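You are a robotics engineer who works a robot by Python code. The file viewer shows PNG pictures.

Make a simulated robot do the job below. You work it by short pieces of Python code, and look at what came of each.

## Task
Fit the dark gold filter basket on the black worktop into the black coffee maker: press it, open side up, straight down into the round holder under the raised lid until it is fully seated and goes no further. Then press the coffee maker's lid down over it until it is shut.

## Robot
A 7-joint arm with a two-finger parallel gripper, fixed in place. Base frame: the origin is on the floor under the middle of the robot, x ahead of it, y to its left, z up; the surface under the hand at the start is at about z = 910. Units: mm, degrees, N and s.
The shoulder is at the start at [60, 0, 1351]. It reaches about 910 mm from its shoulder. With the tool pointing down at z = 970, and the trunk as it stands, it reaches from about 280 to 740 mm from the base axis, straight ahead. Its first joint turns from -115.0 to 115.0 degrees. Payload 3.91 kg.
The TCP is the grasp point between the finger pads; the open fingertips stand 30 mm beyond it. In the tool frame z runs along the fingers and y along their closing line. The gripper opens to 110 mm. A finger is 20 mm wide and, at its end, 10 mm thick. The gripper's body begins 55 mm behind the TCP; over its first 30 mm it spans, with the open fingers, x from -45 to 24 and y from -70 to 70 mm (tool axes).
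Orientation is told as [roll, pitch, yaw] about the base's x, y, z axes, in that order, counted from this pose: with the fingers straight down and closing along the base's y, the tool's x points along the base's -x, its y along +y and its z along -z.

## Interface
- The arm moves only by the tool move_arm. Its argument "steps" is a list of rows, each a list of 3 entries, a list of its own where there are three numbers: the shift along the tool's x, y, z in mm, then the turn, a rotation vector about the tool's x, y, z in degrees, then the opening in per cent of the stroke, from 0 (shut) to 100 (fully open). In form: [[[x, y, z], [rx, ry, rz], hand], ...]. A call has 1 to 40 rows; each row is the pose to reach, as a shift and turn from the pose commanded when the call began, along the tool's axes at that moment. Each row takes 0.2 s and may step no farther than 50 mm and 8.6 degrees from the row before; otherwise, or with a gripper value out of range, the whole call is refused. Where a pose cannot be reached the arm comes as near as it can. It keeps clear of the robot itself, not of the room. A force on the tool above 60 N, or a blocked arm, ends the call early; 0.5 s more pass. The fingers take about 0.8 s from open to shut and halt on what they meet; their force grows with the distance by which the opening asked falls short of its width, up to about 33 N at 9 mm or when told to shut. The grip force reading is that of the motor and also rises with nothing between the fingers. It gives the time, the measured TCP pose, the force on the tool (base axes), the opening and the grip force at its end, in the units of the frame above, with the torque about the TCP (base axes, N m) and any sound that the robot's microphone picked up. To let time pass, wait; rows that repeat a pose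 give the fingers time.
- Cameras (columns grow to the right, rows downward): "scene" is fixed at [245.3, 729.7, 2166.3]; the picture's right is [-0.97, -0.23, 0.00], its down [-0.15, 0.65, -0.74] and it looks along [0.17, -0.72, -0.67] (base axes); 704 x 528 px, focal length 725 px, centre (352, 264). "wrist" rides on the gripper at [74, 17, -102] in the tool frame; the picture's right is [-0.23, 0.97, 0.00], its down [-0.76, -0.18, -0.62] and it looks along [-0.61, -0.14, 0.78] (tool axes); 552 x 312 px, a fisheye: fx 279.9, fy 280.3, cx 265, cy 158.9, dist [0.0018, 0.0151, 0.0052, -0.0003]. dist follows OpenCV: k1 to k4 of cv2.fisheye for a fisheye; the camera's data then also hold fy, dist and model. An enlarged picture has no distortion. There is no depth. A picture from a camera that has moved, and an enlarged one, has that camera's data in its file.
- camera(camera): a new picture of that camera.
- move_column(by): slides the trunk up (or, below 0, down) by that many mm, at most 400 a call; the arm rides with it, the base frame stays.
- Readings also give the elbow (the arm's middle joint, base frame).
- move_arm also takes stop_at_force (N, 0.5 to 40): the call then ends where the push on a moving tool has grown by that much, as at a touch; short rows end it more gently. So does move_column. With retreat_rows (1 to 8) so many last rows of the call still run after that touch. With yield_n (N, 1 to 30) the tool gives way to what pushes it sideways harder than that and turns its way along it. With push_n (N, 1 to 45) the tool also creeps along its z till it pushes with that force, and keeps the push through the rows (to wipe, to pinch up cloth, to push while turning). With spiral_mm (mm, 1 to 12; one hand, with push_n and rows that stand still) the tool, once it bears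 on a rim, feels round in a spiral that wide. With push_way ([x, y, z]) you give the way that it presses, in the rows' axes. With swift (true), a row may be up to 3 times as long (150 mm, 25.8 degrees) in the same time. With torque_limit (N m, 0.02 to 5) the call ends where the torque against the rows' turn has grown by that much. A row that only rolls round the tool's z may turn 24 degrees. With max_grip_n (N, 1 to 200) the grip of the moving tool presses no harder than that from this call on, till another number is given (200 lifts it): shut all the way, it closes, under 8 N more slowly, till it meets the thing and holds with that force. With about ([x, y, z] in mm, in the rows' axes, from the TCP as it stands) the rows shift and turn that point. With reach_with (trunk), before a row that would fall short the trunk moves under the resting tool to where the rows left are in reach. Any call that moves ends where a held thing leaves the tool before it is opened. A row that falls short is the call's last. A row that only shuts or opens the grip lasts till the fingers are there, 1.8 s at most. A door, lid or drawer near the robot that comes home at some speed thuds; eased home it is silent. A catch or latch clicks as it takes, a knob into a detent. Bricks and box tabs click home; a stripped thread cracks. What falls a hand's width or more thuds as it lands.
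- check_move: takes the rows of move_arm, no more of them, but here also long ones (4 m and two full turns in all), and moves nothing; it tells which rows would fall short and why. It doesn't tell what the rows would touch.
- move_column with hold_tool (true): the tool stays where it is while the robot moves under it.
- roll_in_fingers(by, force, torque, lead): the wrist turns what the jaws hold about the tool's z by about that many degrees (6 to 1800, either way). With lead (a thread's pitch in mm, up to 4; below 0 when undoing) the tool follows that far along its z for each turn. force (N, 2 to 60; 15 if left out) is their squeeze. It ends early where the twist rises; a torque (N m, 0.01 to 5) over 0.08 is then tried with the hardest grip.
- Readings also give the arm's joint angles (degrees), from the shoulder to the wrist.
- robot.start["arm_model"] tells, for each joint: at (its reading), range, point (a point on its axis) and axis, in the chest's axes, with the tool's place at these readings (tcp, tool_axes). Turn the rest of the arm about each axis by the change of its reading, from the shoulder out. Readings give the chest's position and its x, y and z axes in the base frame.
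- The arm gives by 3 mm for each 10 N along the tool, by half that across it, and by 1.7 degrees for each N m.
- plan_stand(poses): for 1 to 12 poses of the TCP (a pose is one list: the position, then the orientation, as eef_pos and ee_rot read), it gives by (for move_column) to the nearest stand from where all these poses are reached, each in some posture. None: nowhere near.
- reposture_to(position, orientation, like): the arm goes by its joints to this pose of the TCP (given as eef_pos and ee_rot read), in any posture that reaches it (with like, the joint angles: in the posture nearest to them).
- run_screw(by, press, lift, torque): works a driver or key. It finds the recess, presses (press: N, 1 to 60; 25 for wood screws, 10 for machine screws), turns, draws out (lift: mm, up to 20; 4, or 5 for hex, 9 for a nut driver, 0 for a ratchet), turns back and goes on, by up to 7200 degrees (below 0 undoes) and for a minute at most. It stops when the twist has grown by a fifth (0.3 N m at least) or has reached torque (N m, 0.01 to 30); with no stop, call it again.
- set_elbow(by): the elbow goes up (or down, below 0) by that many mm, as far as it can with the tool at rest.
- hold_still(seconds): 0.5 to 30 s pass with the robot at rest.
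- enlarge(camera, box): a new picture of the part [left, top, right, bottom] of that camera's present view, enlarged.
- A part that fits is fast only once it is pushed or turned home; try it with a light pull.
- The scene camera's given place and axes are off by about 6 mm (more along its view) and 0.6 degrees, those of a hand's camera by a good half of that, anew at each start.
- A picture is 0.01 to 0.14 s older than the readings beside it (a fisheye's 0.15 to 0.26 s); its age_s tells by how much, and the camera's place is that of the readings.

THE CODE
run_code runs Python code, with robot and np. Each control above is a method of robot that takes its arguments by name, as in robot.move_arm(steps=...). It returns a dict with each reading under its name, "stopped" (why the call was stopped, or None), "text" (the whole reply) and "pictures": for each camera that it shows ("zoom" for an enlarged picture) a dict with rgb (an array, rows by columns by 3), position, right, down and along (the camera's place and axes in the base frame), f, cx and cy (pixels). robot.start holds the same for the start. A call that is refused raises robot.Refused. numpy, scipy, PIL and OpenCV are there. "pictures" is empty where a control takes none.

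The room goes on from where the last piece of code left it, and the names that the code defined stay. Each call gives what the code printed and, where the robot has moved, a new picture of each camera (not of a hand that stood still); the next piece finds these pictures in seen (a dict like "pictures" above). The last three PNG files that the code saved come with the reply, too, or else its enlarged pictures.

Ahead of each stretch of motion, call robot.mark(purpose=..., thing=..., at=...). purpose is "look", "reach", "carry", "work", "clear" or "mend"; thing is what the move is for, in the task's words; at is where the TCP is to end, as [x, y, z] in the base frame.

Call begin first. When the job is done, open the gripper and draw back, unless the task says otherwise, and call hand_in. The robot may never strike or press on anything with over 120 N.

Request:
begin()

```text
The code runs in /workdir/runs/start0.
clock: 0.0
eef_pos: [398.0, -18.7, 1595.9]
ee_rot: [0.0, 0.0, 0.1]
ft_force: [-0.3, 0.1, 0.7]
ft_torque: [-0.03, 0.01, 0.03]
width: 110.0
grasp_force: 0.1
joint angles: [1.8, -1.0, -1.2, 86.6, 0.0, 94.4, -3.0]
elbow: [88.5, -0.0, 1740.5]
trunk travel left (down, up): [-936.0, 54.0]
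chest position: [-0.6, 0.4, 1350.3]
chest axes: [[1.0, -0.0002, -0.0001], [0.0002, 1.0, 0.0], [0.0001, 0.0, 1.0]]
at 0 s; pictures: scene, wrist
```

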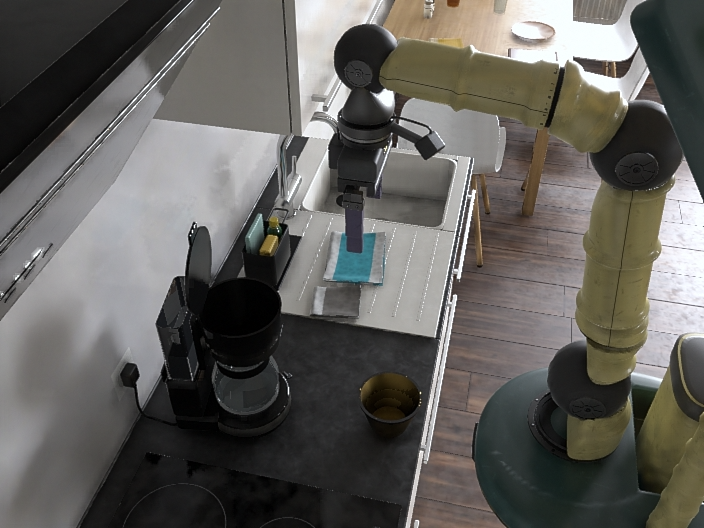

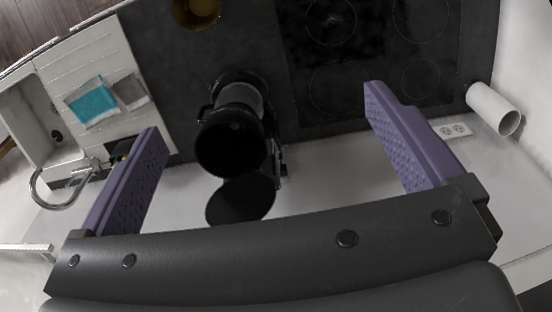

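```python
print(robot.start.keys())
for k,v in robot.start['pictures'].items():
    print(k,{a:b for a,b in v.items() if a!='rgb'})
print(robot.start['arm_model'])
from PIL import Image
Z={}
def zoom(name,cam,box):
    r=robot.enlarge(camera=cam,box=box)
    p=r['pictures']['zoom']; Z[name]=p
    Image.fromarray(p['rgb']).save(name+'.png')
    print(name,p['rgb'].shape,{a:b for a,b in p.items() if a!='rgb'})
    return p
zoom('s_b','scene',[340,355,440,455])
zoom('s_m','scene',[130,210,330,450])
zoom('w_m','wrist',[160,50,320,240])
```

```text
dict_keys(['stopped', 'text', 'clock', 'eef_pos', 'ee_rot', 'ft_force', 'ft_torque', 'width', 'grasp_force', 'joint angles', 'elbow', 'trunk travel left (down, up)', 'chest position', 'chest axes', 'pictures', 'arm_model'])
scene {'position': array([ 245.3,  729.7, 2166.3]), 'right': array([-0.9735, -0.2288,  0.    ]), 'down': array([-0.1531,  0.6512, -0.7433]), 'along': array([ 0.1701, -0.7236, -0.6689]), 'f': 725.3, 'cx': 352.0, 'cy': 264.0, 'age_s': 0.093}
wrist {'position': array([ 324.8,    0. , 1698.4]), 'right': array([2.281e-01, 9.736e-01, 4.000e-04]), 'down': array([ 0.7615, -0.1787,  0.623 ]), 'along': array([ 0.6067, -0.1418, -0.7822]), 'f': 279.9, 'cx': 265.0, 'cy': 158.9, 'fy': 280.3, 'dist': array([ 0.0018,  0.0151,  0.0052, -0.0003]), 'model': 'fisheye', 'age_s': 0.206}
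{'at': [1.84, -1.0, -1.22, 86.63, -0.02, 94.37, -3.04], 'range': [[-112.0, 112.0], [-18.0, 155.0], [-147.0, 147.0], [2.0, 147.0], [-164.0, 164.0], [-115.0, 115.0], [-172.0, 172.0]], 'point': [[59.8, 0.0, -99.8], [59.8, 0.0, 0.2], [57.8, 0.0, 116.8], [90.5, -1.8, 389.3], [186.8, -7.0, 434.3], [397.7, -18.3, 450.5], [397.7, -18.3, 380.5]], 'axis': [[0.0001, 0.0, -1.0], [0.0321, 0.9995, 0.0], [-0.0176, 0.0005, 0.9998], [0.0533, 0.9986, 0.0004], [0.9957, -0.0532, 0.0764], [0.0533, 0.9986, 0.0], [0.0001, 0.0, -1.0]], 'slides': [False, False, False, False, False, False, False], 'tcp': [397.8, -18.3, 245.5], 'tool_axes': [[-1.0, 0.0003, -0.0001], [0.0003, 1.0, 0.0], [0.0001, 0.0, -1.0]]}
s_b (528, 704, 3) {'position': array([ 245.3,  729.7, 2166.3]), 'right': array([-0.9735, -0.2288,  0.    ]), 'down': array([-0.1531,  0.6512, -0.7433]), 'along': array([ 0.1701, -0.7236, -0.6689]), 'f': 3829.8, 'cx': 151.4, 'cy': -480.5, 'age_s': 0.093}
s_m (528, 704, 3) {'position': array([ 245.3,  729.7, 2166.3]), 'right': array([-0.9735, -0.2288,  0.    ]), 'down': array([-0.1531,  0.6512, -0.7433]), 'along': array([ 0.1701, -0.7236, -0.6689]), 'f': 1595.7, 'cx': 620.4, 'cy': 118.8, 'age_s': 0.093}
w_m (552, 552, 3) {'position': array([ 324.8,    0. , 1698.4]), 'right': array([2.281e-01, 9.736e-01, 4.000e-04]), 'down': array([ 0.7615, -0.1787,  0.623 ]), 'along': array([ 0.6067, -0.1418, -0.7822]), 'f': 743.1, 'cx': 352.1, 'cy': 319.5, 'age_s': 0.206}
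at 0 s; pictures: s_b.png, s_m.png, w_m.png
```

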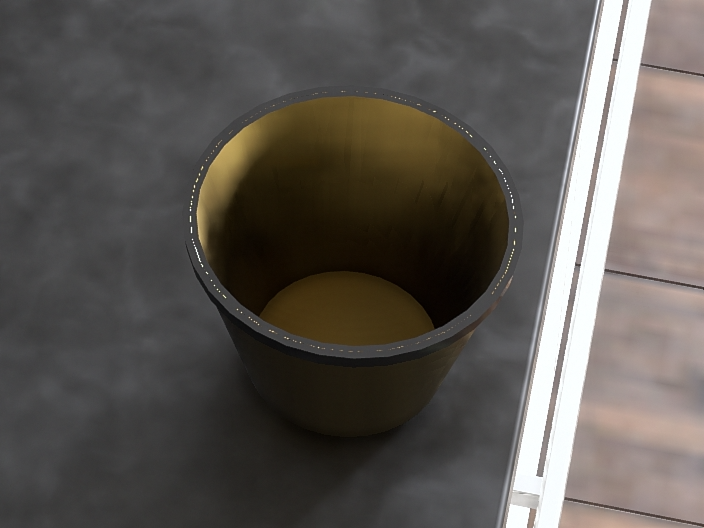

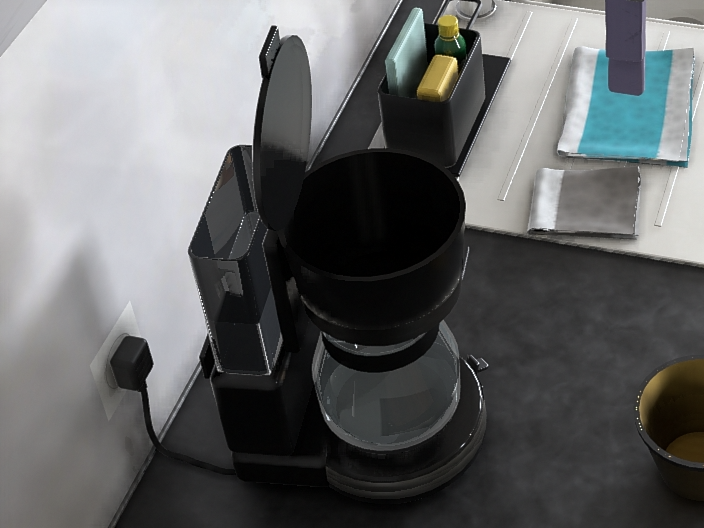

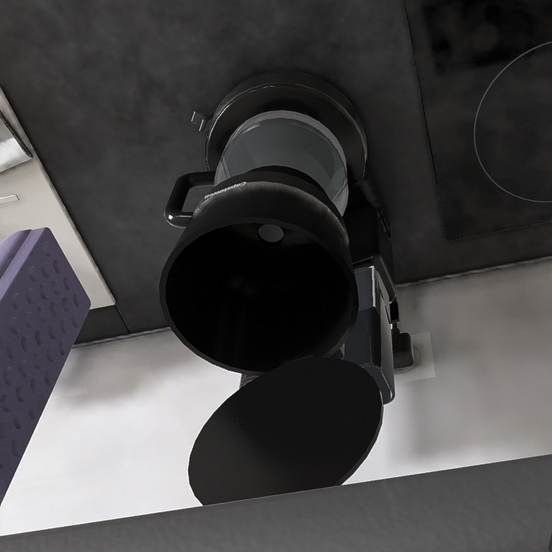

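```python
def gam(p,name,g=0.5,scale=1):
    im=(255*(p['rgb']/255.)**g).astype(np.uint8)
    I=Image.fromarray(im)
    if scale!=1: I=I.resize((int(I.width*scale),int(I.height*scale)),Image.BICUBIC)
    I.save(name+'.png')
p=zoom('s_h','scene',[165,215,305,375]);gam(p,'s_h',0.5,1.5)
p=zoom('w_h','wrist',[180,95,300,230]);gam(p,'w_h',0.5,1.5)
p=zoom('w_b','wrist',[160,0,240,60]);gam(p,'w_b',0.7)
```

```text
s_h (528, 704, 3) {'position': array([ 245.3,  729.7, 2166.3]), 'right': array([-0.9735, -0.2288,  0.    ]), 'down': array([-0.1531,  0.6512, -0.7433]), 'along': array([ 0.1701, -0.7236, -0.6689]), 'f': 2393.6, 'cx': 738.1, 'cy': 161.7, 'age_s': 0.093}
w_h (552, 552, 3) {'position': array([ 324.8,    0. , 1698.4]), 'right': array([2.281e-01, 9.736e-01, 4.000e-04]), 'down': array([ 0.7615, -0.1787,  0.623 ]), 'along': array([ 0.6067, -0.1418, -0.7822]), 'f': 1088.7, 'cx': 380.2, 'cy': 260.5, 'age_s': 0.206}
w_b (552, 552, 3) {'position': array([ 324.8,    0. , 1698.4]), 'right': array([2.281e-01, 9.736e-01, 4.000e-04]), 'down': array([ 0.7615, -0.1787,  0.623 ]), 'along': array([ 0.6067, -0.1418, -0.7822]), 'f': 1577.8, 'cx': 699.5, 'cy': 1095.2, 'age_s': 0.206}
at 0 s; pictures: s_h.png, w_h.png, w_b.png
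```

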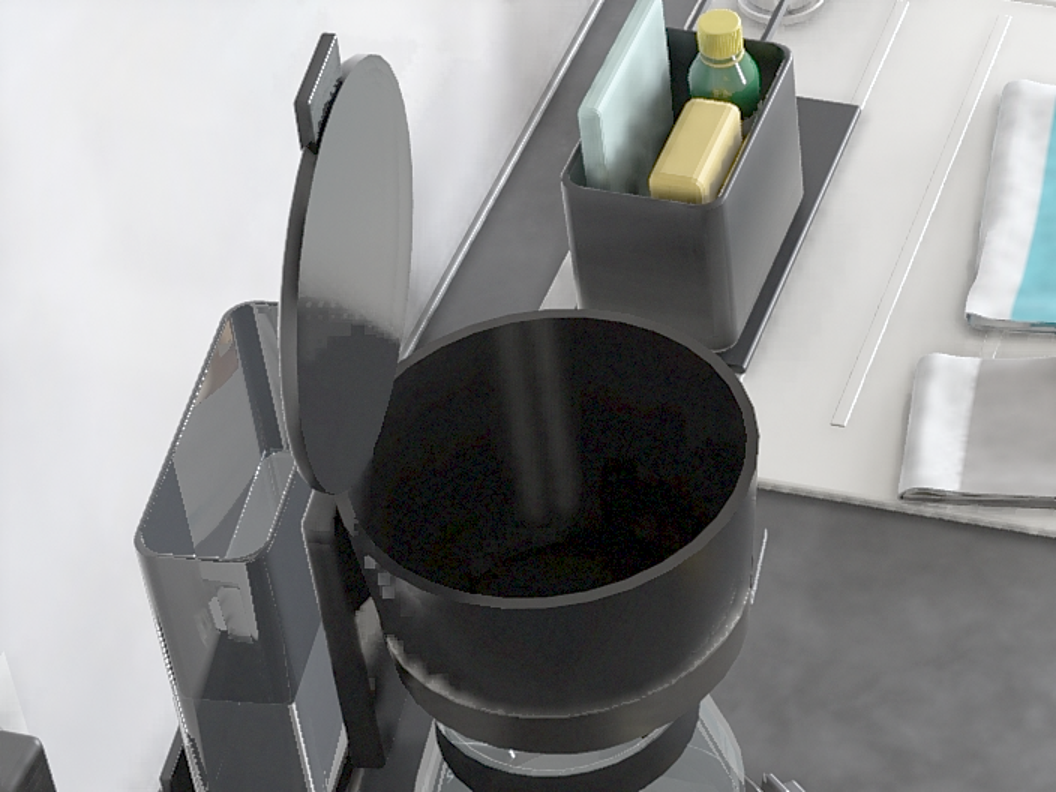

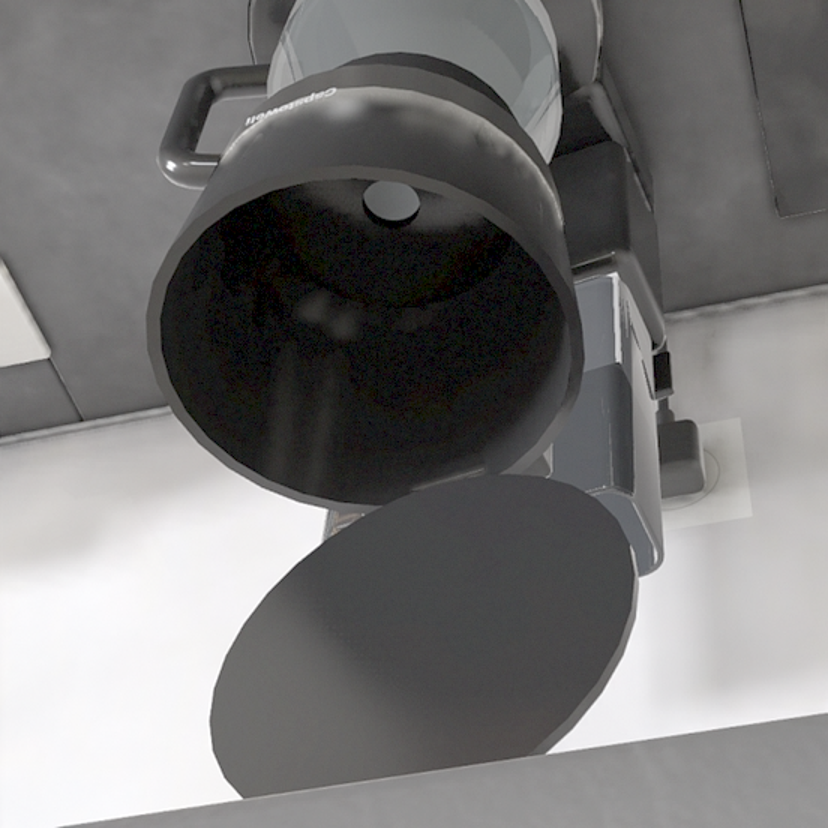

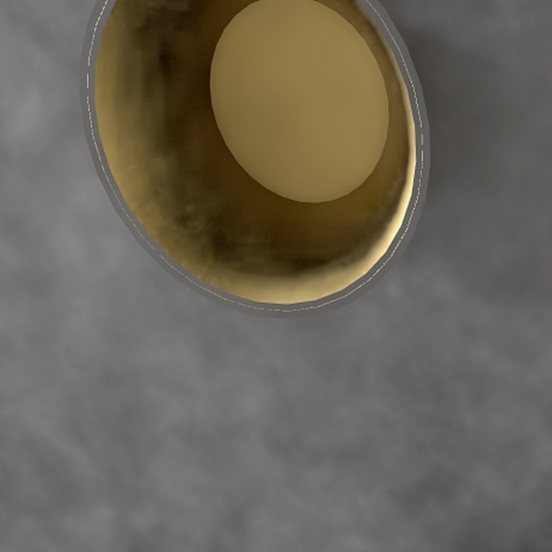

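```python
from scipy.optimize import least_squares
from PIL import ImageDraw
def ray(p,u,v):
    d=p['along']+p['right']*(u-p['cx'])/p['f']+p['down']*(v-p['cy'])/p['f']
    return d/np.linalg.norm(d)
def onz(p,u,v,z):
    d=ray(p,u,v); return p['position']+d*(z-p['position'][2])/d[2]
def proj(p,X):
    X=np.atleast_2d(X)-p['position']
    x,y,z=X@p['right'],X@p['down'],X@p['along']
    if p.get('model')=='fisheye':
        r=np.hypot(x,y);t=np.arctan2(r,z);k=p['dist']
        td=t*(1+k[0]*t**2+k[1]*t**4+k[2]*t**6+k[3]*t**8)
        return np.c_[p['cx']+p['f']*td*x/r,p['cy']+p['fy']*td*y/r]
    return np.c_[p['cx']+p['f']*x/z,p['cy']+p['f']*y/z]
def fitc(obs,x0):
    def res(x):
        o=[]
        for p,pts in obs:
            for u,v in pts:
                P=onz(p,u,v,x[2]);o.append(np.hypot(*(P[:2]-x[:2]))-x[3])
        return o
    s=least_squares(res,x0);return s.x,np.round(s.fun,1)
def tri(obs):
    A=np.zeros((3,3));b=np.zeros(3)
    for p,(u,v) in obs:
        d=ray(p,u,v);M=np.eye(3)-np.outer(d,d);A+=M;b+=M@p['position']
    X=np.linalg.solve(A,b)
    return X,[np.linalg.norm(np.cross(X-p['position'],ray(p,*uv))) for p,uv in obs]
sh=np.array([(560,318),(745,440),(540,598),(400,375),(450,342),(660,337),(700,538),(620,583),(450,588),(380,550)])/1.5
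wh=np.array([(161,325),(360,178),(570,350),(330,499),(230,457),(220,222),(500,229)])/1.5
print(fitc([(Z['s_h'],sh),(Z['w_h'],wh)],[600,-100,1200,60]))
sb=[(197,215),(350,96),(509,225),(355,346),(250,123),(460,133),(250,313),(460,315)]
wb=[(95,80),(285,303),(415,160),(150,232),(370,267),(113,0)]
print(fitc([(Z['s_b'],sb),(Z['w_b'],wb)],[350,-100,1000,50]))
sbb=[(345,271),(261,314),(434,327),(300,280),(400,288)]
wbb=[(210,85),(315,202),(388,120),(250,7),(250,175),(360,40)]
print(fitc([(Z['s_b'],sbb),(Z['w_b'],wbb)],[350,-100,910,30]))
print(tri([(Z['s_h'],(350/1.5,500/1.5)),(Z['w_h'],(480/1.5,472/1.5))]))
```

```text
(array([ 680.48866571, -165.81118129, 1185.54668026,   77.39978456]), array([-3.9,  2.1,  0.2, -5.9, -4.7, -2.5,  3.8,  2.2, -1.6, -3. ,  1.7,
       -2.7,  3.1,  8.3,  7.5, -3. , -1.8]))
(array([ 378.76197082, -196.07412536,  959.99552148,   61.44087862]), array([ 2.6, -0.3, -3.5, -0.8,  2. , -2.3,  1.8, -2.8,  2.8, -3.4,  2.1,
       -2.6, -1.9,  6.2]))
(array([ 377.32771551, -192.7320253 ,  878.09193236,   38.67785406]), array([ 1. ,  3.2, -4.1,  2.3, -2. ,  2. , -3.5, -1.3,  3.4, -1.6,  0.6]))
(array([ 751.15564677, -136.69340518, 1179.83043746]), [np.float64(8.18092420731126), np.float64(8.180924207311143)])
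at 0 s; pictures: none, as the robot has not moved
```

```python
def fitz(p,pts,z):
    P=np.array([onz(p,u,v,z)[:2] for u,v in pts])
    s=least_squares(lambda x:np.hypot(*(P-x[:2]).T)-x[2],[*P.mean(0),50]);return np.round(s.x,1),np.round(np.abs(s.fun).max(),1)
for z in (912,): print('bottom',z,fitz(Z['s_b'],sbb,z),fitz(Z['w_b'],wbb,z))
for z in (970,980,990,1000): print('rim',z,fitz(Z['s_b'],sb,z),fitz(Z['w_b'],wb,z))
for z in (1180,1200,1220,1240): print('holder',z,fitz(Z['s_h'],sh,z),fitz(Z['w_h'],wh,z))
p=zoom('s_g','scene',[290,120,450,270]);gam(p,'s_g',0.7,1.5)
p=zoom('s_c','scene',[200,130,500,400]);gam(p,'s_c',0.8,1.5)
p=zoom('w_c','wrist',[20,0,200,200]);gam(p,'w_c',0.8,1.5)
```

```text
bottom 912 (array([ 377.9, -169.3,   36.6]), np.float64(0.2)) (array([ 371.9, -185.2,   37. ]), np.float64(0.5))
rim 970 (array([ 380.8, -188. ,   60.5]), np.float64(0.3)) (array([ 372.4, -191.1,   62.7]), np.float64(0.6))
rim 980 (array([ 379.7, -180.3,   60. ]), np.float64(0.3)) (array([ 371.7, -188.5,   61.9]), np.float64(0.6))
rim 990 (array([ 378.5, -172.6,   59.5]), np.float64(0.3)) (array([ 371.1, -185.8,   61. ]), np.float64(0.6))
rim 1000 (array([ 377.4, -165. ,   59. ]), np.float64(0.3)) (array([ 370.4, -183.2,   60.2]), np.float64(0.5))
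holder 1180 (array([ 678.7, -169.8,   76.2]), np.float64(1.1)) (array([ 690.5, -168.8,   81. ]), np.float64(0.8))
holder 1200 (array([ 669.9, -151.5,   74.6]), np.float64(1.1)) (array([ 676.4, -162.3,   77.9]), np.float64(0.8))
holder 1220 (array([ 661.1, -133.3,   73.1]), np.float64(1.1)) (array([ 662.3, -155.8,   74.8]), np.float64(0.8))
holder 1240 (array([ 652.4, -115. ,   71.5]), np.float64(1.1)) (array([ 648.2, -149.3,   71.7]), np.float64(0.7))
s_g (528, 704, 3) {'position': array([ 245.3,  729.7, 2166.3]), 'right': array([-0.9735, -0.2288,  0.    ]), 'down': array([-0.1531,  0.6512, -0.7433]), 'along': array([ 0.1701, -0.7236, -0.6689]), 'f': 2553.2, 'cx': 288.6, 'cy': 506.9, 'age_s': 0.093}
s_c (528, 704, 3) {'position': array([ 245.3,  729.7, 2166.3]), 'right': array([-0.9735, -0.2288,  0.    ]), 'down': array([-0.1531,  0.6512, -0.7433]), 'along': array([ 0.1701, -0.7236, -0.6689]), 'f': 1418.4, 'cx': 355.9, 'cy': 262.0, 'age_s': 0.093}
w_c (552, 552, 3) {'position': array([ 324.8,    0. , 1698.4]), 'right': array([2.281e-01, 9.736e-01, 4.000e-04]), 'down': array([ 0.7615, -0.1787,  0.623 ]), 'along': array([ 0.6067, -0.1418, -0.7822]), 'f': 490.7, 'cx': 668.6, 'cy': 443.7, 'age_s': 0.206}
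at 0 s; pictures: s_g.png, s_c.png, w_c.png
```

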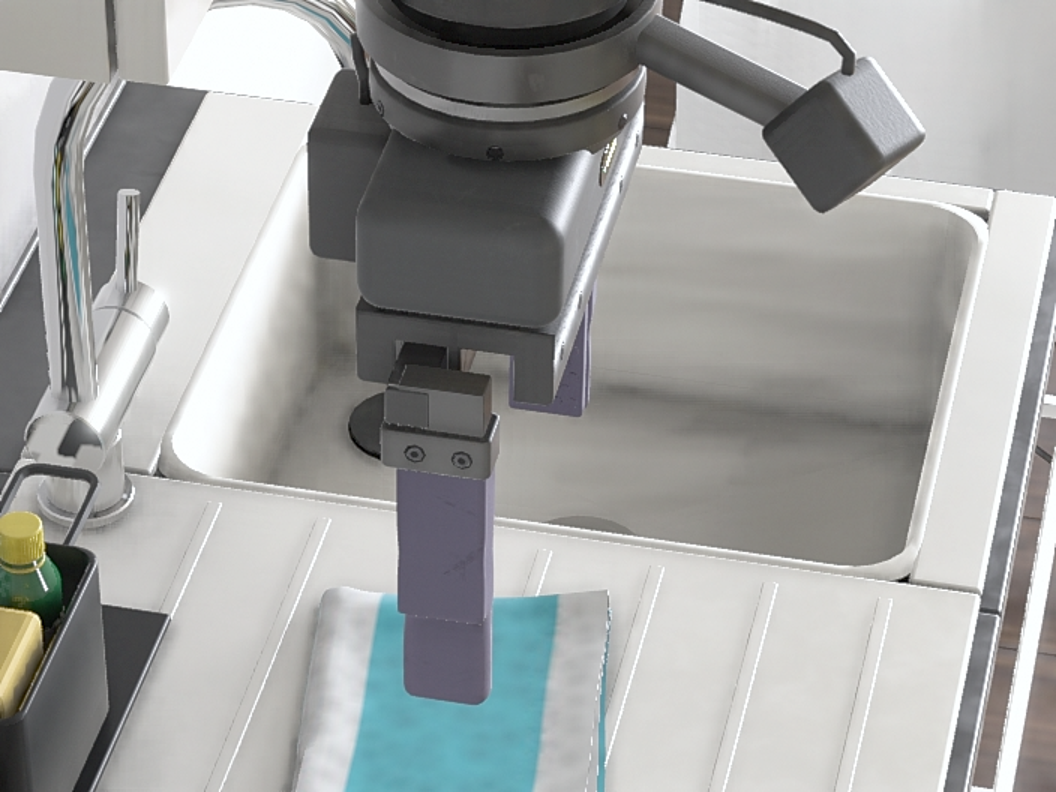

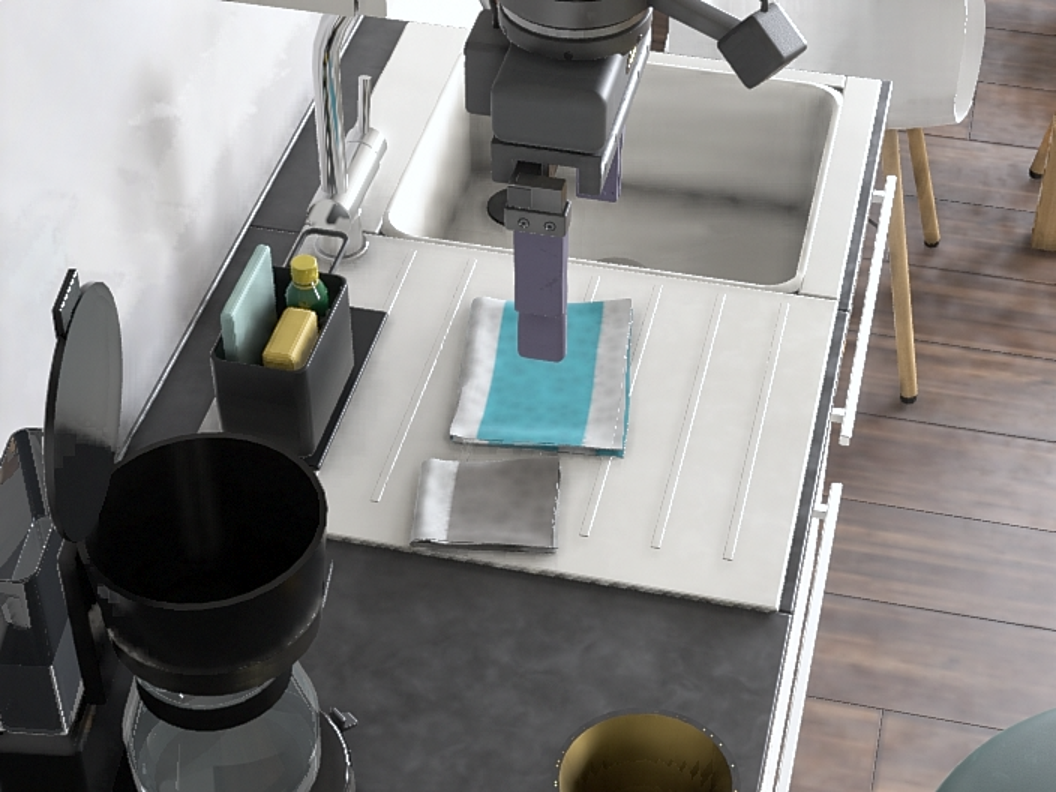

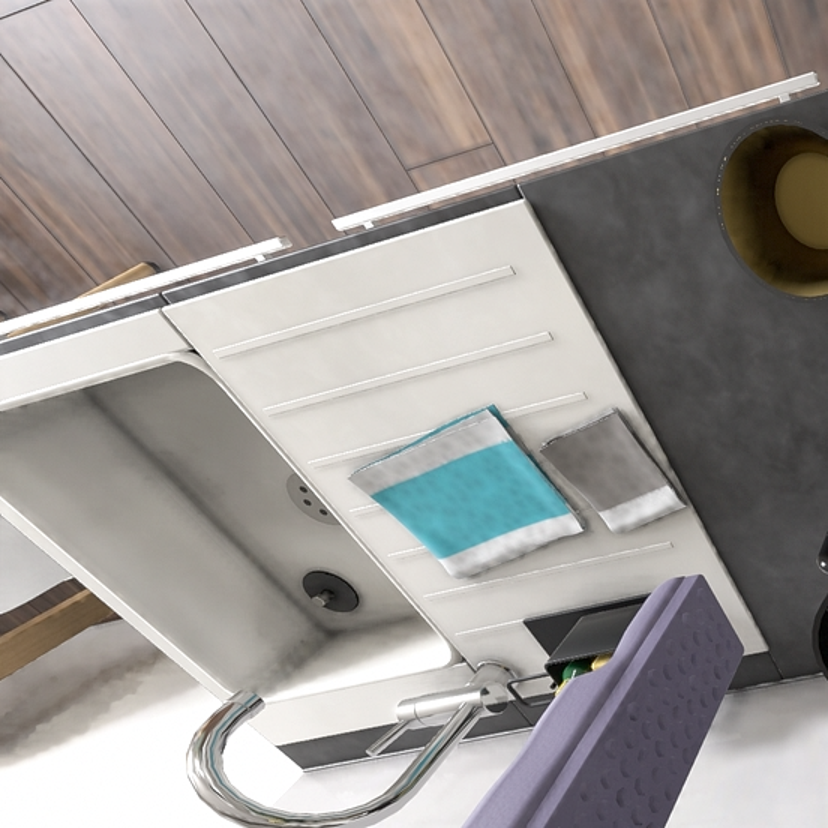

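```python
p=zoom('w_f1','wrist',[120,110,190,180]);gam(p,'w_f1',0.7,1.5)
p=zoom('w_f2','wrist',[345,65,415,135]);gam(p,'w_f2',0.7,1.5)
from scipy.spatial.transform import Rotation as Rot
R0=np.diag([-1.,1,-1])
def Rof(rpy): return Rot.from_euler('xyz',rpy,degrees=True).as_matrix()@R0
T0=np.array(robot.start['eef_pos']);Rs=Rof(robot.start['ee_rot'])
print(T0,robot.start['ee_rot'])
for nm in ('w_f1','w_f2','s_g'):
  for y in (-65,-55,55,65):
    print(nm,y,np.round(1.5*proj(Z[nm],[T0+Rs@np.array([x,y,30]) for x in (-10,10)])).tolist())
```

```text
w_f1 (552, 552, 3) {'position': array([ 324.8,    0. , 1698.4]), 'right': array([2.281e-01, 9.736e-01, 4.000e-04]), 'down': array([ 0.7615, -0.1787,  0.623 ]), 'along': array([ 0.6067, -0.1418, -0.7822]), 'f': 1838.0, 'cx': 1057.0, 'cy': 377.7, 'age_s': 0.206}
w_f2 (552, 552, 3) {'position': array([ 324.8,    0. , 1698.4]), 'right': array([2.281e-01, 9.736e-01, 4.000e-04]), 'down': array([ 0.7615, -0.1787,  0.623 ]), 'along': array([ 0.6067, -0.1418, -0.7822]), 'f': 1706.3, 'cx': -502.6, 'cy': 680.1, 'age_s': 0.206}
[ 398.   -18.7 1595.9] [0.0, 0.0, 0.1]
w_f1 -65 [[547.0, 498.0], [383.0, 220.0]]
w_f1 -55 [[701.0, 467.0], [548.0, 184.0]]
w_f1 55 [[2590.0, 90.0], [2587.0, -259.0]]
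w_f1 65 [[2782.0, 51.0], [2795.0, -305.0]]
w_f2 -65 [[-1718.0, 956.0], [-1870.0, 698.0]]
w_f2 -55 [[-1575.0, 928.0], [-1717.0, 665.0]]
w_f2 55 [[179.0, 578.0], [175.0, 253.0]]
w_f2 65 [[357.0, 542.0], [369.0, 211.0]]
s_g -65 [[537.0, 353.0], [611.0, 363.0]]
s_g -55 [[529.0, 375.0], [603.0, 385.0]]
s_g 55 [[434.0, 636.0], [515.0, 648.0]]
s_g 65 [[425.0, 662.0], [506.0, 675.0]]
at 0 s; pictures: w_f1.png, w_f2.png
```

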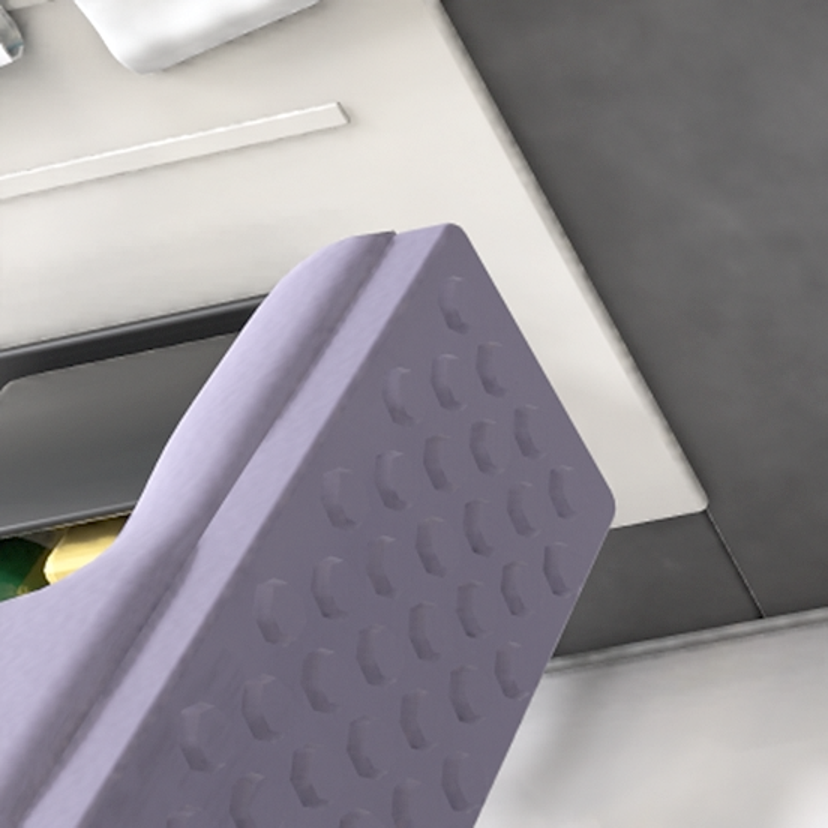

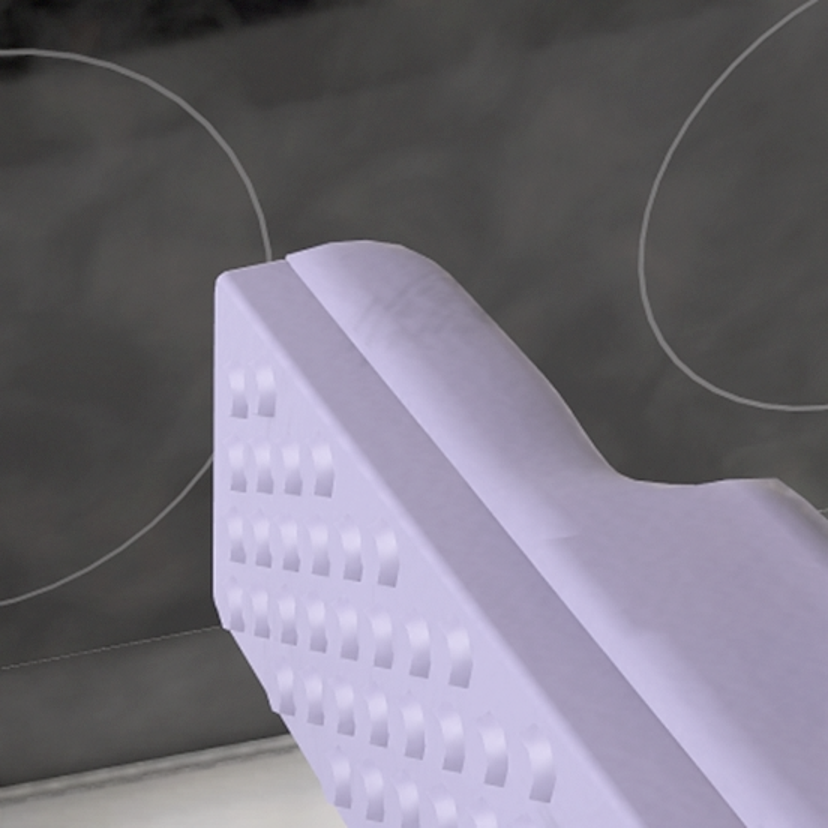

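```python
POSE={k:(T0,Rs) for k in Z if k.startswith('w_')}
def corr(p,c):
    # c: rotvec(3, cam axes, deg), shift(3, cam axes)
    A=np.c_[p['right'],p['down'],p['along']]
    B=A@Rot.from_rotvec(c[:3],degrees=True).as_matrix()
    q=dict(p);q['right'],q['down'],q['along']=B.T;q['position']=p['position']+A@c[3:6];return q
pairs=[((729,559),(513,270)),((656,547),(551,336)),((584,536),(586,396)),((376,501),(672,544)),((785,304),(215,353)),((722,295),(264,412)),((659,286),(309,464)),((778,608),(524,199))]
def circres(p,pts,c,z,r):
    return [np.hypot(*(onz(p,u,v,z)[:2]-c))-r for u,v in pts]
def res(x):
    cs,cw=x[:6],x[6:12];C=lambda n:corr(Z[n],cs if n[0]=='s' else cw)
    o=list(cs/np.array([.4,.4,.4,4,4,7]))+list(cw/np.array([.25,.25,.25,2,2,4]))
    bx,by,bz,br,b0,br0,hx,hy,hz,hr,zd,fw,fl=x[12:25]
    for a,b in pairs:
        o+=list((onz(C('s_c'),a[0]/1.5,a[1]/1.5,zd)-onz(C('w_c'),b[0]/1.5,b[1]/1.5,zd))[:2]/1.5)
    o+=circres(C('s_b'),sb,[bx,by],bz,br)+circres(C('w_b'),wb,[bx,by],bz,br)
    o+=circres(C('s_b'),sbb,[bx,by],b0,br0)+circres(C('w_b'),wbb,[bx,by],b0,br0)
    o+=circres(C('s_h'),sh,[hx,hy],hz,hr)+circres(C('w_h'),wh,[hx,hy],hz,hr)
    F=lambda *a:T0+Rs@np.array(a)
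    for n,X,uv,s in [('w_f1',F(-10,-fw,fl),(618,512),10),('w_f1',F(10,-fw,fl),(457,218),10),('w_f2',F(-10,fw,fl),(214,610),10),('w_f2',F(10,fw,fl),(216,271),10),('s_g',F(0,fw+9,fl-1),(447,701),4),('s_g',F(0,-fw,fl),(547,412),4)]:
        o+=list((proj(C(n),X)[0]*1.5-uv)/s)
    o+=[(fw-55)/1,(fl-30)/1.5,(b0-913)/5,(zd-915)/5]
    return np.array(o)
x0=np.r_[np.zeros(12),372,-185,995,60,912,37,662,-155,1215,75,915,55,30]
s=least_squares(res,x0);X=s.x
np.set_printoptions(suppress=True,precision=2,linewidth=150)
print(X[:6],X[6:12],X[12:],s.cost);print(s.fun)
print(np.sqrt(np.diag(np.linalg.inv(s.jac.T@s.jac))))
S=corr(robot.start['pictures']['scene'],X[:6])
print('wall',onz(S,100,490,910),onz(S,160,380,910),'hob',onz(S,146,452,915),onz(S,402,503,915))
def onx(p,u,v,x):
    d=ray(p,u,v); return p['position']+d*(x-p['position'][0])/d[0]
print(onx(S,157,119,895))
p=zoom('s_hood','scene',[0,0,400,330]);gam(p,'s_hood',0.7,1.5)
```

```text
[ 0.31  0.27  0.01  0.08 -2.96 -8.62] [ 0.13  0.18 -0.12  0.97 -2.25  6.02] [ 372.49 -181.1   996.35   59.84  914.72   36.57  663.3  -152.93 1214.19   74.65  920.06   56.1    29.74] 12.704003332259282
[ 0.78  0.68  0.02  0.02 -0.74 -1.23  0.5   0.72 -0.49  0.48 -1.12  1.5  -1.07 -0.34 -0.64 -0.18 -0.7   0.3  -0.39 -0.48  0.77 -0.42  0.03  0.77
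  0.67  0.64 -0.34 -0.67  0.25  0.14 -0.23 -0.01  0.54  0.16  0.69 -0.34 -0.18 -0.25 -0.17 -1.09 -0.47  0.93  0.08  0.15  0.27 -0.13 -0.15  0.17
 -0.    0.42 -0.19 -0.06 -0.57  0.2  -0.03 -0.37 -0.05  0.9  -0.82  1.01  0.29 -0.39  0.06  0.02  0.54 -0.02 -0.63  0.47 -0.82 -0.35  0.46  0.04
  0.06  0.23 -0.03 -0.42 -0.12 -0.26 -0.1  -0.6   0.06 -0.06  1.1  -0.18  0.34  1.01]
[0.14 0.14 0.18 2.49 2.54 4.63 0.16 0.16 0.15 0.53 0.88 1.67 1.81 1.96 2.81 0.39 3.15 0.43 1.86 1.64 2.48 0.45 3.43 0.57 1.25]
wall [887.78 103.42 910.  ] [ 888.2  -175.85  910.  ] hob [835.7    6.54 915.  ] [312.03   0.61 915.  ]
[ 895.   -396.85 1441.63]
s_hood (528, 704, 3) {'position': array([ 245.3,  729.7, 2166.3]), 'right': array([-0.97, -0.23,  0.  ]), 'down': array([-0.15,  0.65, -0.74]), 'along': array([ 0.17, -0.72, -0.67]), 'f': 1160.5, 'cx': 563.2, 'cy': 422.4, 'age_s': 0.093}
at 0 s; pictures: s_hood.png
```

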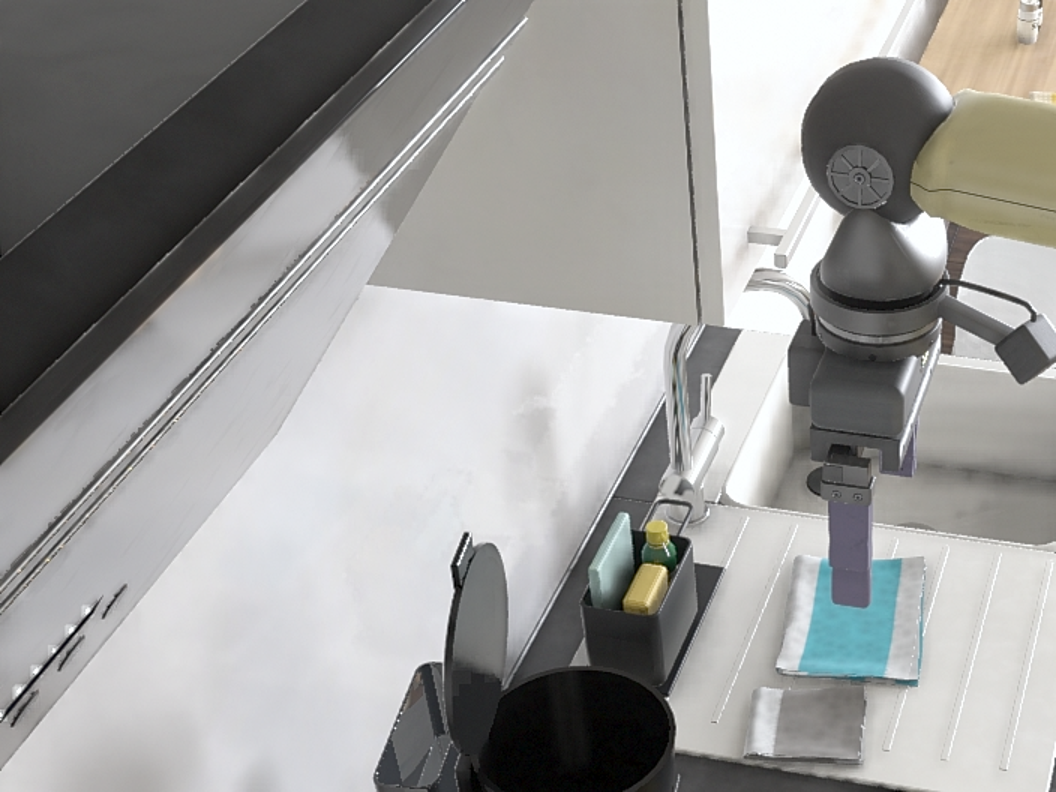

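```python
CS,CW=X[:6].copy(),X[6:12].copy()
C=lambda n:corr(Z[n],CS if n[0]=='s' else CW)
wl=np.array([(210,715),(232,643),(280,577),(340,530),(420,490),(510,475),(590,497),(633,570),(617,650),(566,722),(243,797)])/1.5
sl=np.array([(380,55),(404,110),(412,200),(405,330),(385,410),(338,491),(303,440),(298,300),(315,160),(345,78)])/1.5
def nrm(az,el): return np.array([np.cos(el)*np.cos(az),np.cos(el)*np.sin(az),np.sin(el)])
def onpl(p,u,v,c,n):
    d=ray(p,u,v);return p['position']+d*((c-p['position'])@n)/(d@n)
def rl(x):
    n=nrm(*np.radians(x[3:5]));o=[]
    a=np.cross(n,[0,0,1]);a/=np.linalg.norm(a);b=np.cross(n,a)
    t=np.linspace(0,2*np.pi,3000)[:,None];P=x[:3]+x[5]*(np.cos(t)*a+np.sin(t)*b)
    for p,pts in ((C('w_h'),wl),(C('s_h'),sl)):
        U=proj(p,P)
        for uv in pts:o.append(np.linalg.norm(U-uv,axis=1).min())
    return o
s2=least_squares(rl,[760,-130,1290,15,-10,78],diff_step=1e-3);print(s2.x,s2.fun)
def ony(p,u,v,y):
    d=ray(p,u,v); return p['position']+d*(y-p['position'][1])/d[1]
print('hood',[ony(C('s_hood'),u/1.5,v/1.5,-10) for u,v in [(275,437),(365,287),(503,60),(530,5)]])
print('cab',ony(C('s_hood'),722/1.5,325/1.5,-397))
print('holder outer',fitz(C('w_h'),np.array([(146,325),(360,165),(584,350),(230,469)])/1.5,1214.2))
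print('basket outer',fitz(C('s_b'),[(185,220),(350,86),(523,225),(355,358)],996.4),fitz(C('w_b'),[(80,80),(285,318),(430,160),(97,0)],996.4))
# hole at the bottom of holder, and floor circle
for z in (1100,1110,1120,1130): print(z,onz(C('w_h'),391/1.5,205/1.5,z),fitz(C('w_h'),np.array([(295,262),(340,297),(400,308),(470,287),(510,245)])/1.5,z),fitz(C('s_h'),np.array([(472,585),(510,557),(570,543),(630,552)])/1.5,z))
```

```text
[ 723.43 -144.88 1299.89    7.8     1.65   79.66] [0.1  0.1  0.83 0.15 0.28 0.15 0.26 0.1  0.74 0.83 0.39 0.66 1.13 1.02 0.81 1.05 1.35 0.17 1.22 0.62 0.4 ]
hood [array([ 757.99,  -10.  , 1579.61]), array([ 679.54,  -10.  , 1690.43]), array([ 582.31,  -10.  , 1826.55]), array([ 565.2 ,  -10.  , 1854.68])]
cab [ 602.52 -397.   1445.85]
holder outer (array([ 663. , -153. ,   79.9]), np.float64(0.1))
basket outer (array([ 372.4, -181. ,   65. ]), np.float64(0.2)) (array([ 372.4, -180.9,   65.2]), np.float64(0.0))
1100 [ 669.59 -155.64 1100.  ] (array([ 670.3, -155.4,   53. ]), np.float64(0.8)) (array([ 672.5, -167. ,   46.4]), np.float64(0.3))
1110 [ 663.8 -153.  1110. ] (array([ 664.5, -152.8,   52.1]), np.float64(0.8)) (array([ 668.5, -158.6,   46. ]), np.float64(0.3))
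1120 [ 658.02 -150.36 1120.  ] (array([ 658.8, -150.2,   51.2]), np.float64(0.8)) (array([ 664.5, -150.2,   45.6]), np.float64(0.3))
1130 [ 652.23 -147.73 1130.  ] (array([ 653. , -147.5,   50.3]), np.float64(0.8)) (array([ 660.5, -141.8,   45.1]), np.float64(0.3))
at 0 s; pictures: none, as the robot has not moved
```

```python
for az in (0,15,30):
  for el in (-20,0,20):
    q=least_squares(rl,[745,-130,1290,az+.1,el+.1,80],diff_step=1e-3);print(q.x,round(q.cost,1))
def circ(c,r,n=(0,0,1)):
    n=np.array(n,float);a=np.cross(n,[0.01,1,0]);a/=np.linalg.norm(a);b=np.cross(n,a)
    t=np.linspace(0,2*np.pi,72)[:,None];return np.array(c)+r*(np.cos(t)*a+np.sin(t)*b)
def over(p,name,sets,g=.5,sc=1.5):
    I=Image.fromarray((255*(p['rgb']/255.)**g).astype(np.uint8));I=I.resize((int(I.width*sc),int(I.height*sc)),Image.BICUBIC)
    d=ImageDraw.Draw(I)
    for P,col in sets:
        for u,v in proj(p,P)*sc: d.ellipse([u-1,v-1,u+1,v+1],fill=col)
    I.save(name+'.png')
sets=[(circ([663.2,-153,1214.2],74.7),'red'),(circ([663.2,-153,1214.2],80),'red'),(circ(s2.x[:3],s2.x[5],nrm(*np.radians(s2.x[3:5]))),'lime'),(circ([663.2,-153,1111],52),'cyan')]
over(C('s_h'),'o1',sets);over(C('w_h'),'o2',sets)
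p=zoom('s_l','scene',[170,215,240,330]);gam(p,'s_l',0.5,1.5)
```

```text
[ 723.34 -144.8  1300.1     7.87    1.52   79.55] 5.0
[ 723.42 -144.87 1299.88    7.84    1.62   79.65] 5.4
[ 723.26 -144.71 1300.13    7.85    1.56   79.59] 5.3
[ 723.66 -145.   1299.61    7.84    1.67   79.77] 5.7
[ 723.41 -144.84 1299.89    7.83    1.62   79.64] 5.4
[ 723.19 -144.65 1300.34    7.86    1.53   79.56] 5.0
[ 723.26 -144.8  1300.34    7.89    1.61   79.67] 4.9
[ 723.28 -144.76 1300.24    7.83    1.55   79.54] 4.9
[ 723.13 -144.61 1300.4     7.88    1.6    79.56] 5.3
s_l (528, 704, 3) {'position': array([ 245.3,  729.7, 2166.3]), 'right': array([-0.97, -0.23,  0.  ]), 'down': array([-0.15,  0.65, -0.74]), 'along': array([ 0.17, -0.72, -0.67]), 'f': 3330.2, 'cx': 1026.9, 'cy': 225.0, 'age_s': 0.093}
at 0 s; pictures: o1.png, o2.png, s_l.png
```

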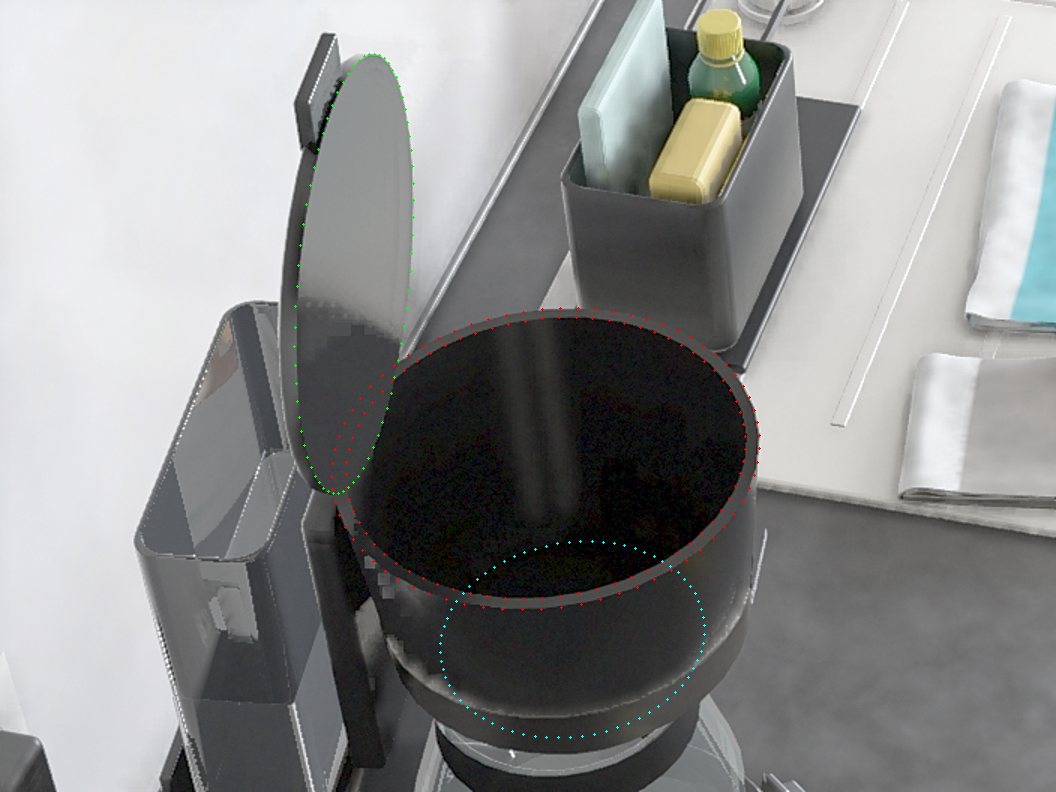

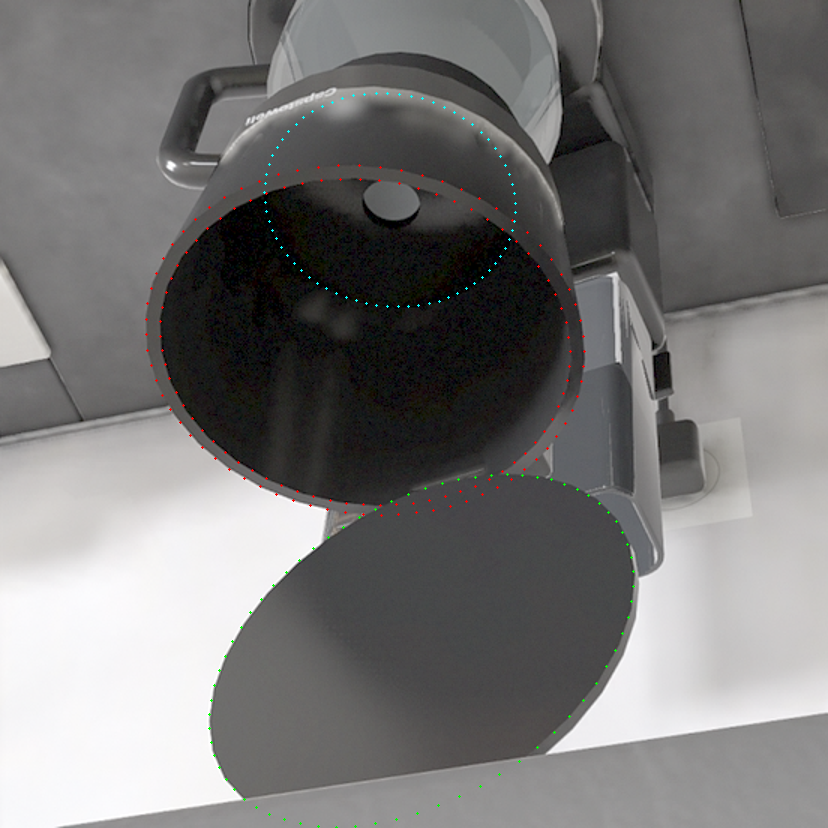

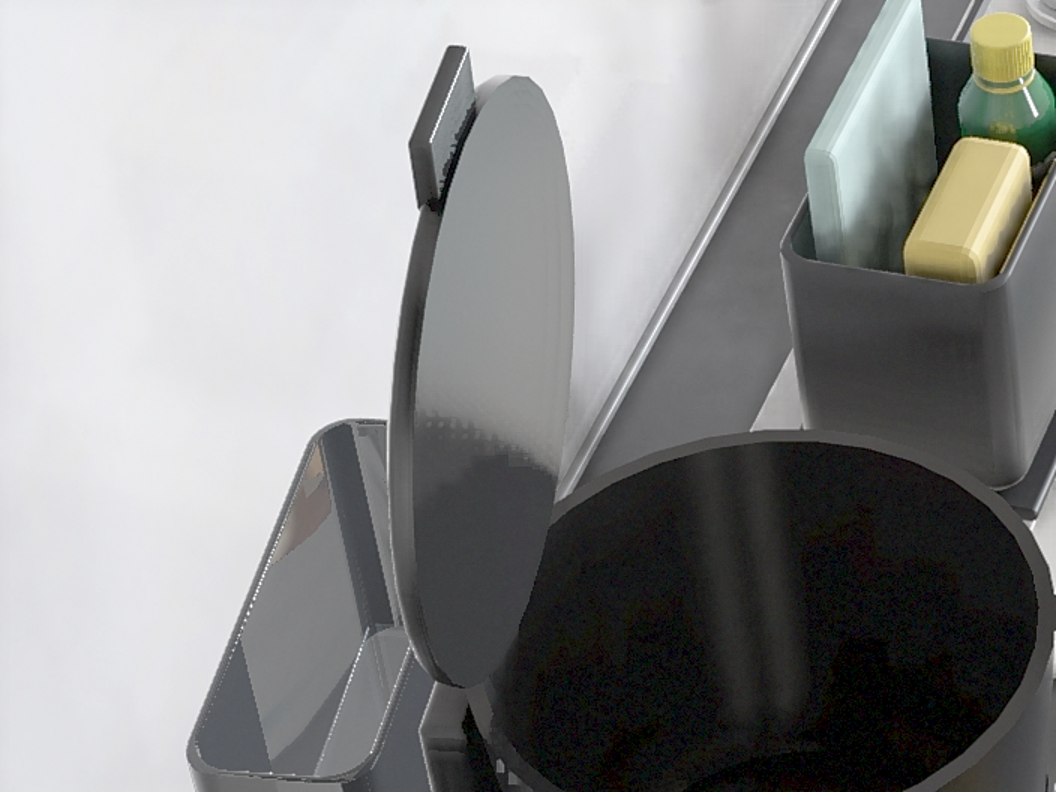

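```python
def zavg(name,cam,box,n=6,g=0.5,sc=1.5,gain=1):
    ps=[robot.enlarge(camera=cam,box=box)['pictures']['zoom'] for i in range(n)]
    p=dict(ps[0]);p['rgb']=np.clip(gain*np.mean([q['rgb'] for q in ps],0),0,255);Z[name]=p;gam(p,name,g,sc);return p
zavg('w_in','wrist',[200,115,262,177],gain=4)
zavg('s_in','scene',[205,280,282,338],gain=4)
zavg('s_b2','scene',[352,368,430,442],g=.6)
```

```text
at 0 s; pictures: w_in.png, s_in.png, s_b2.png
```

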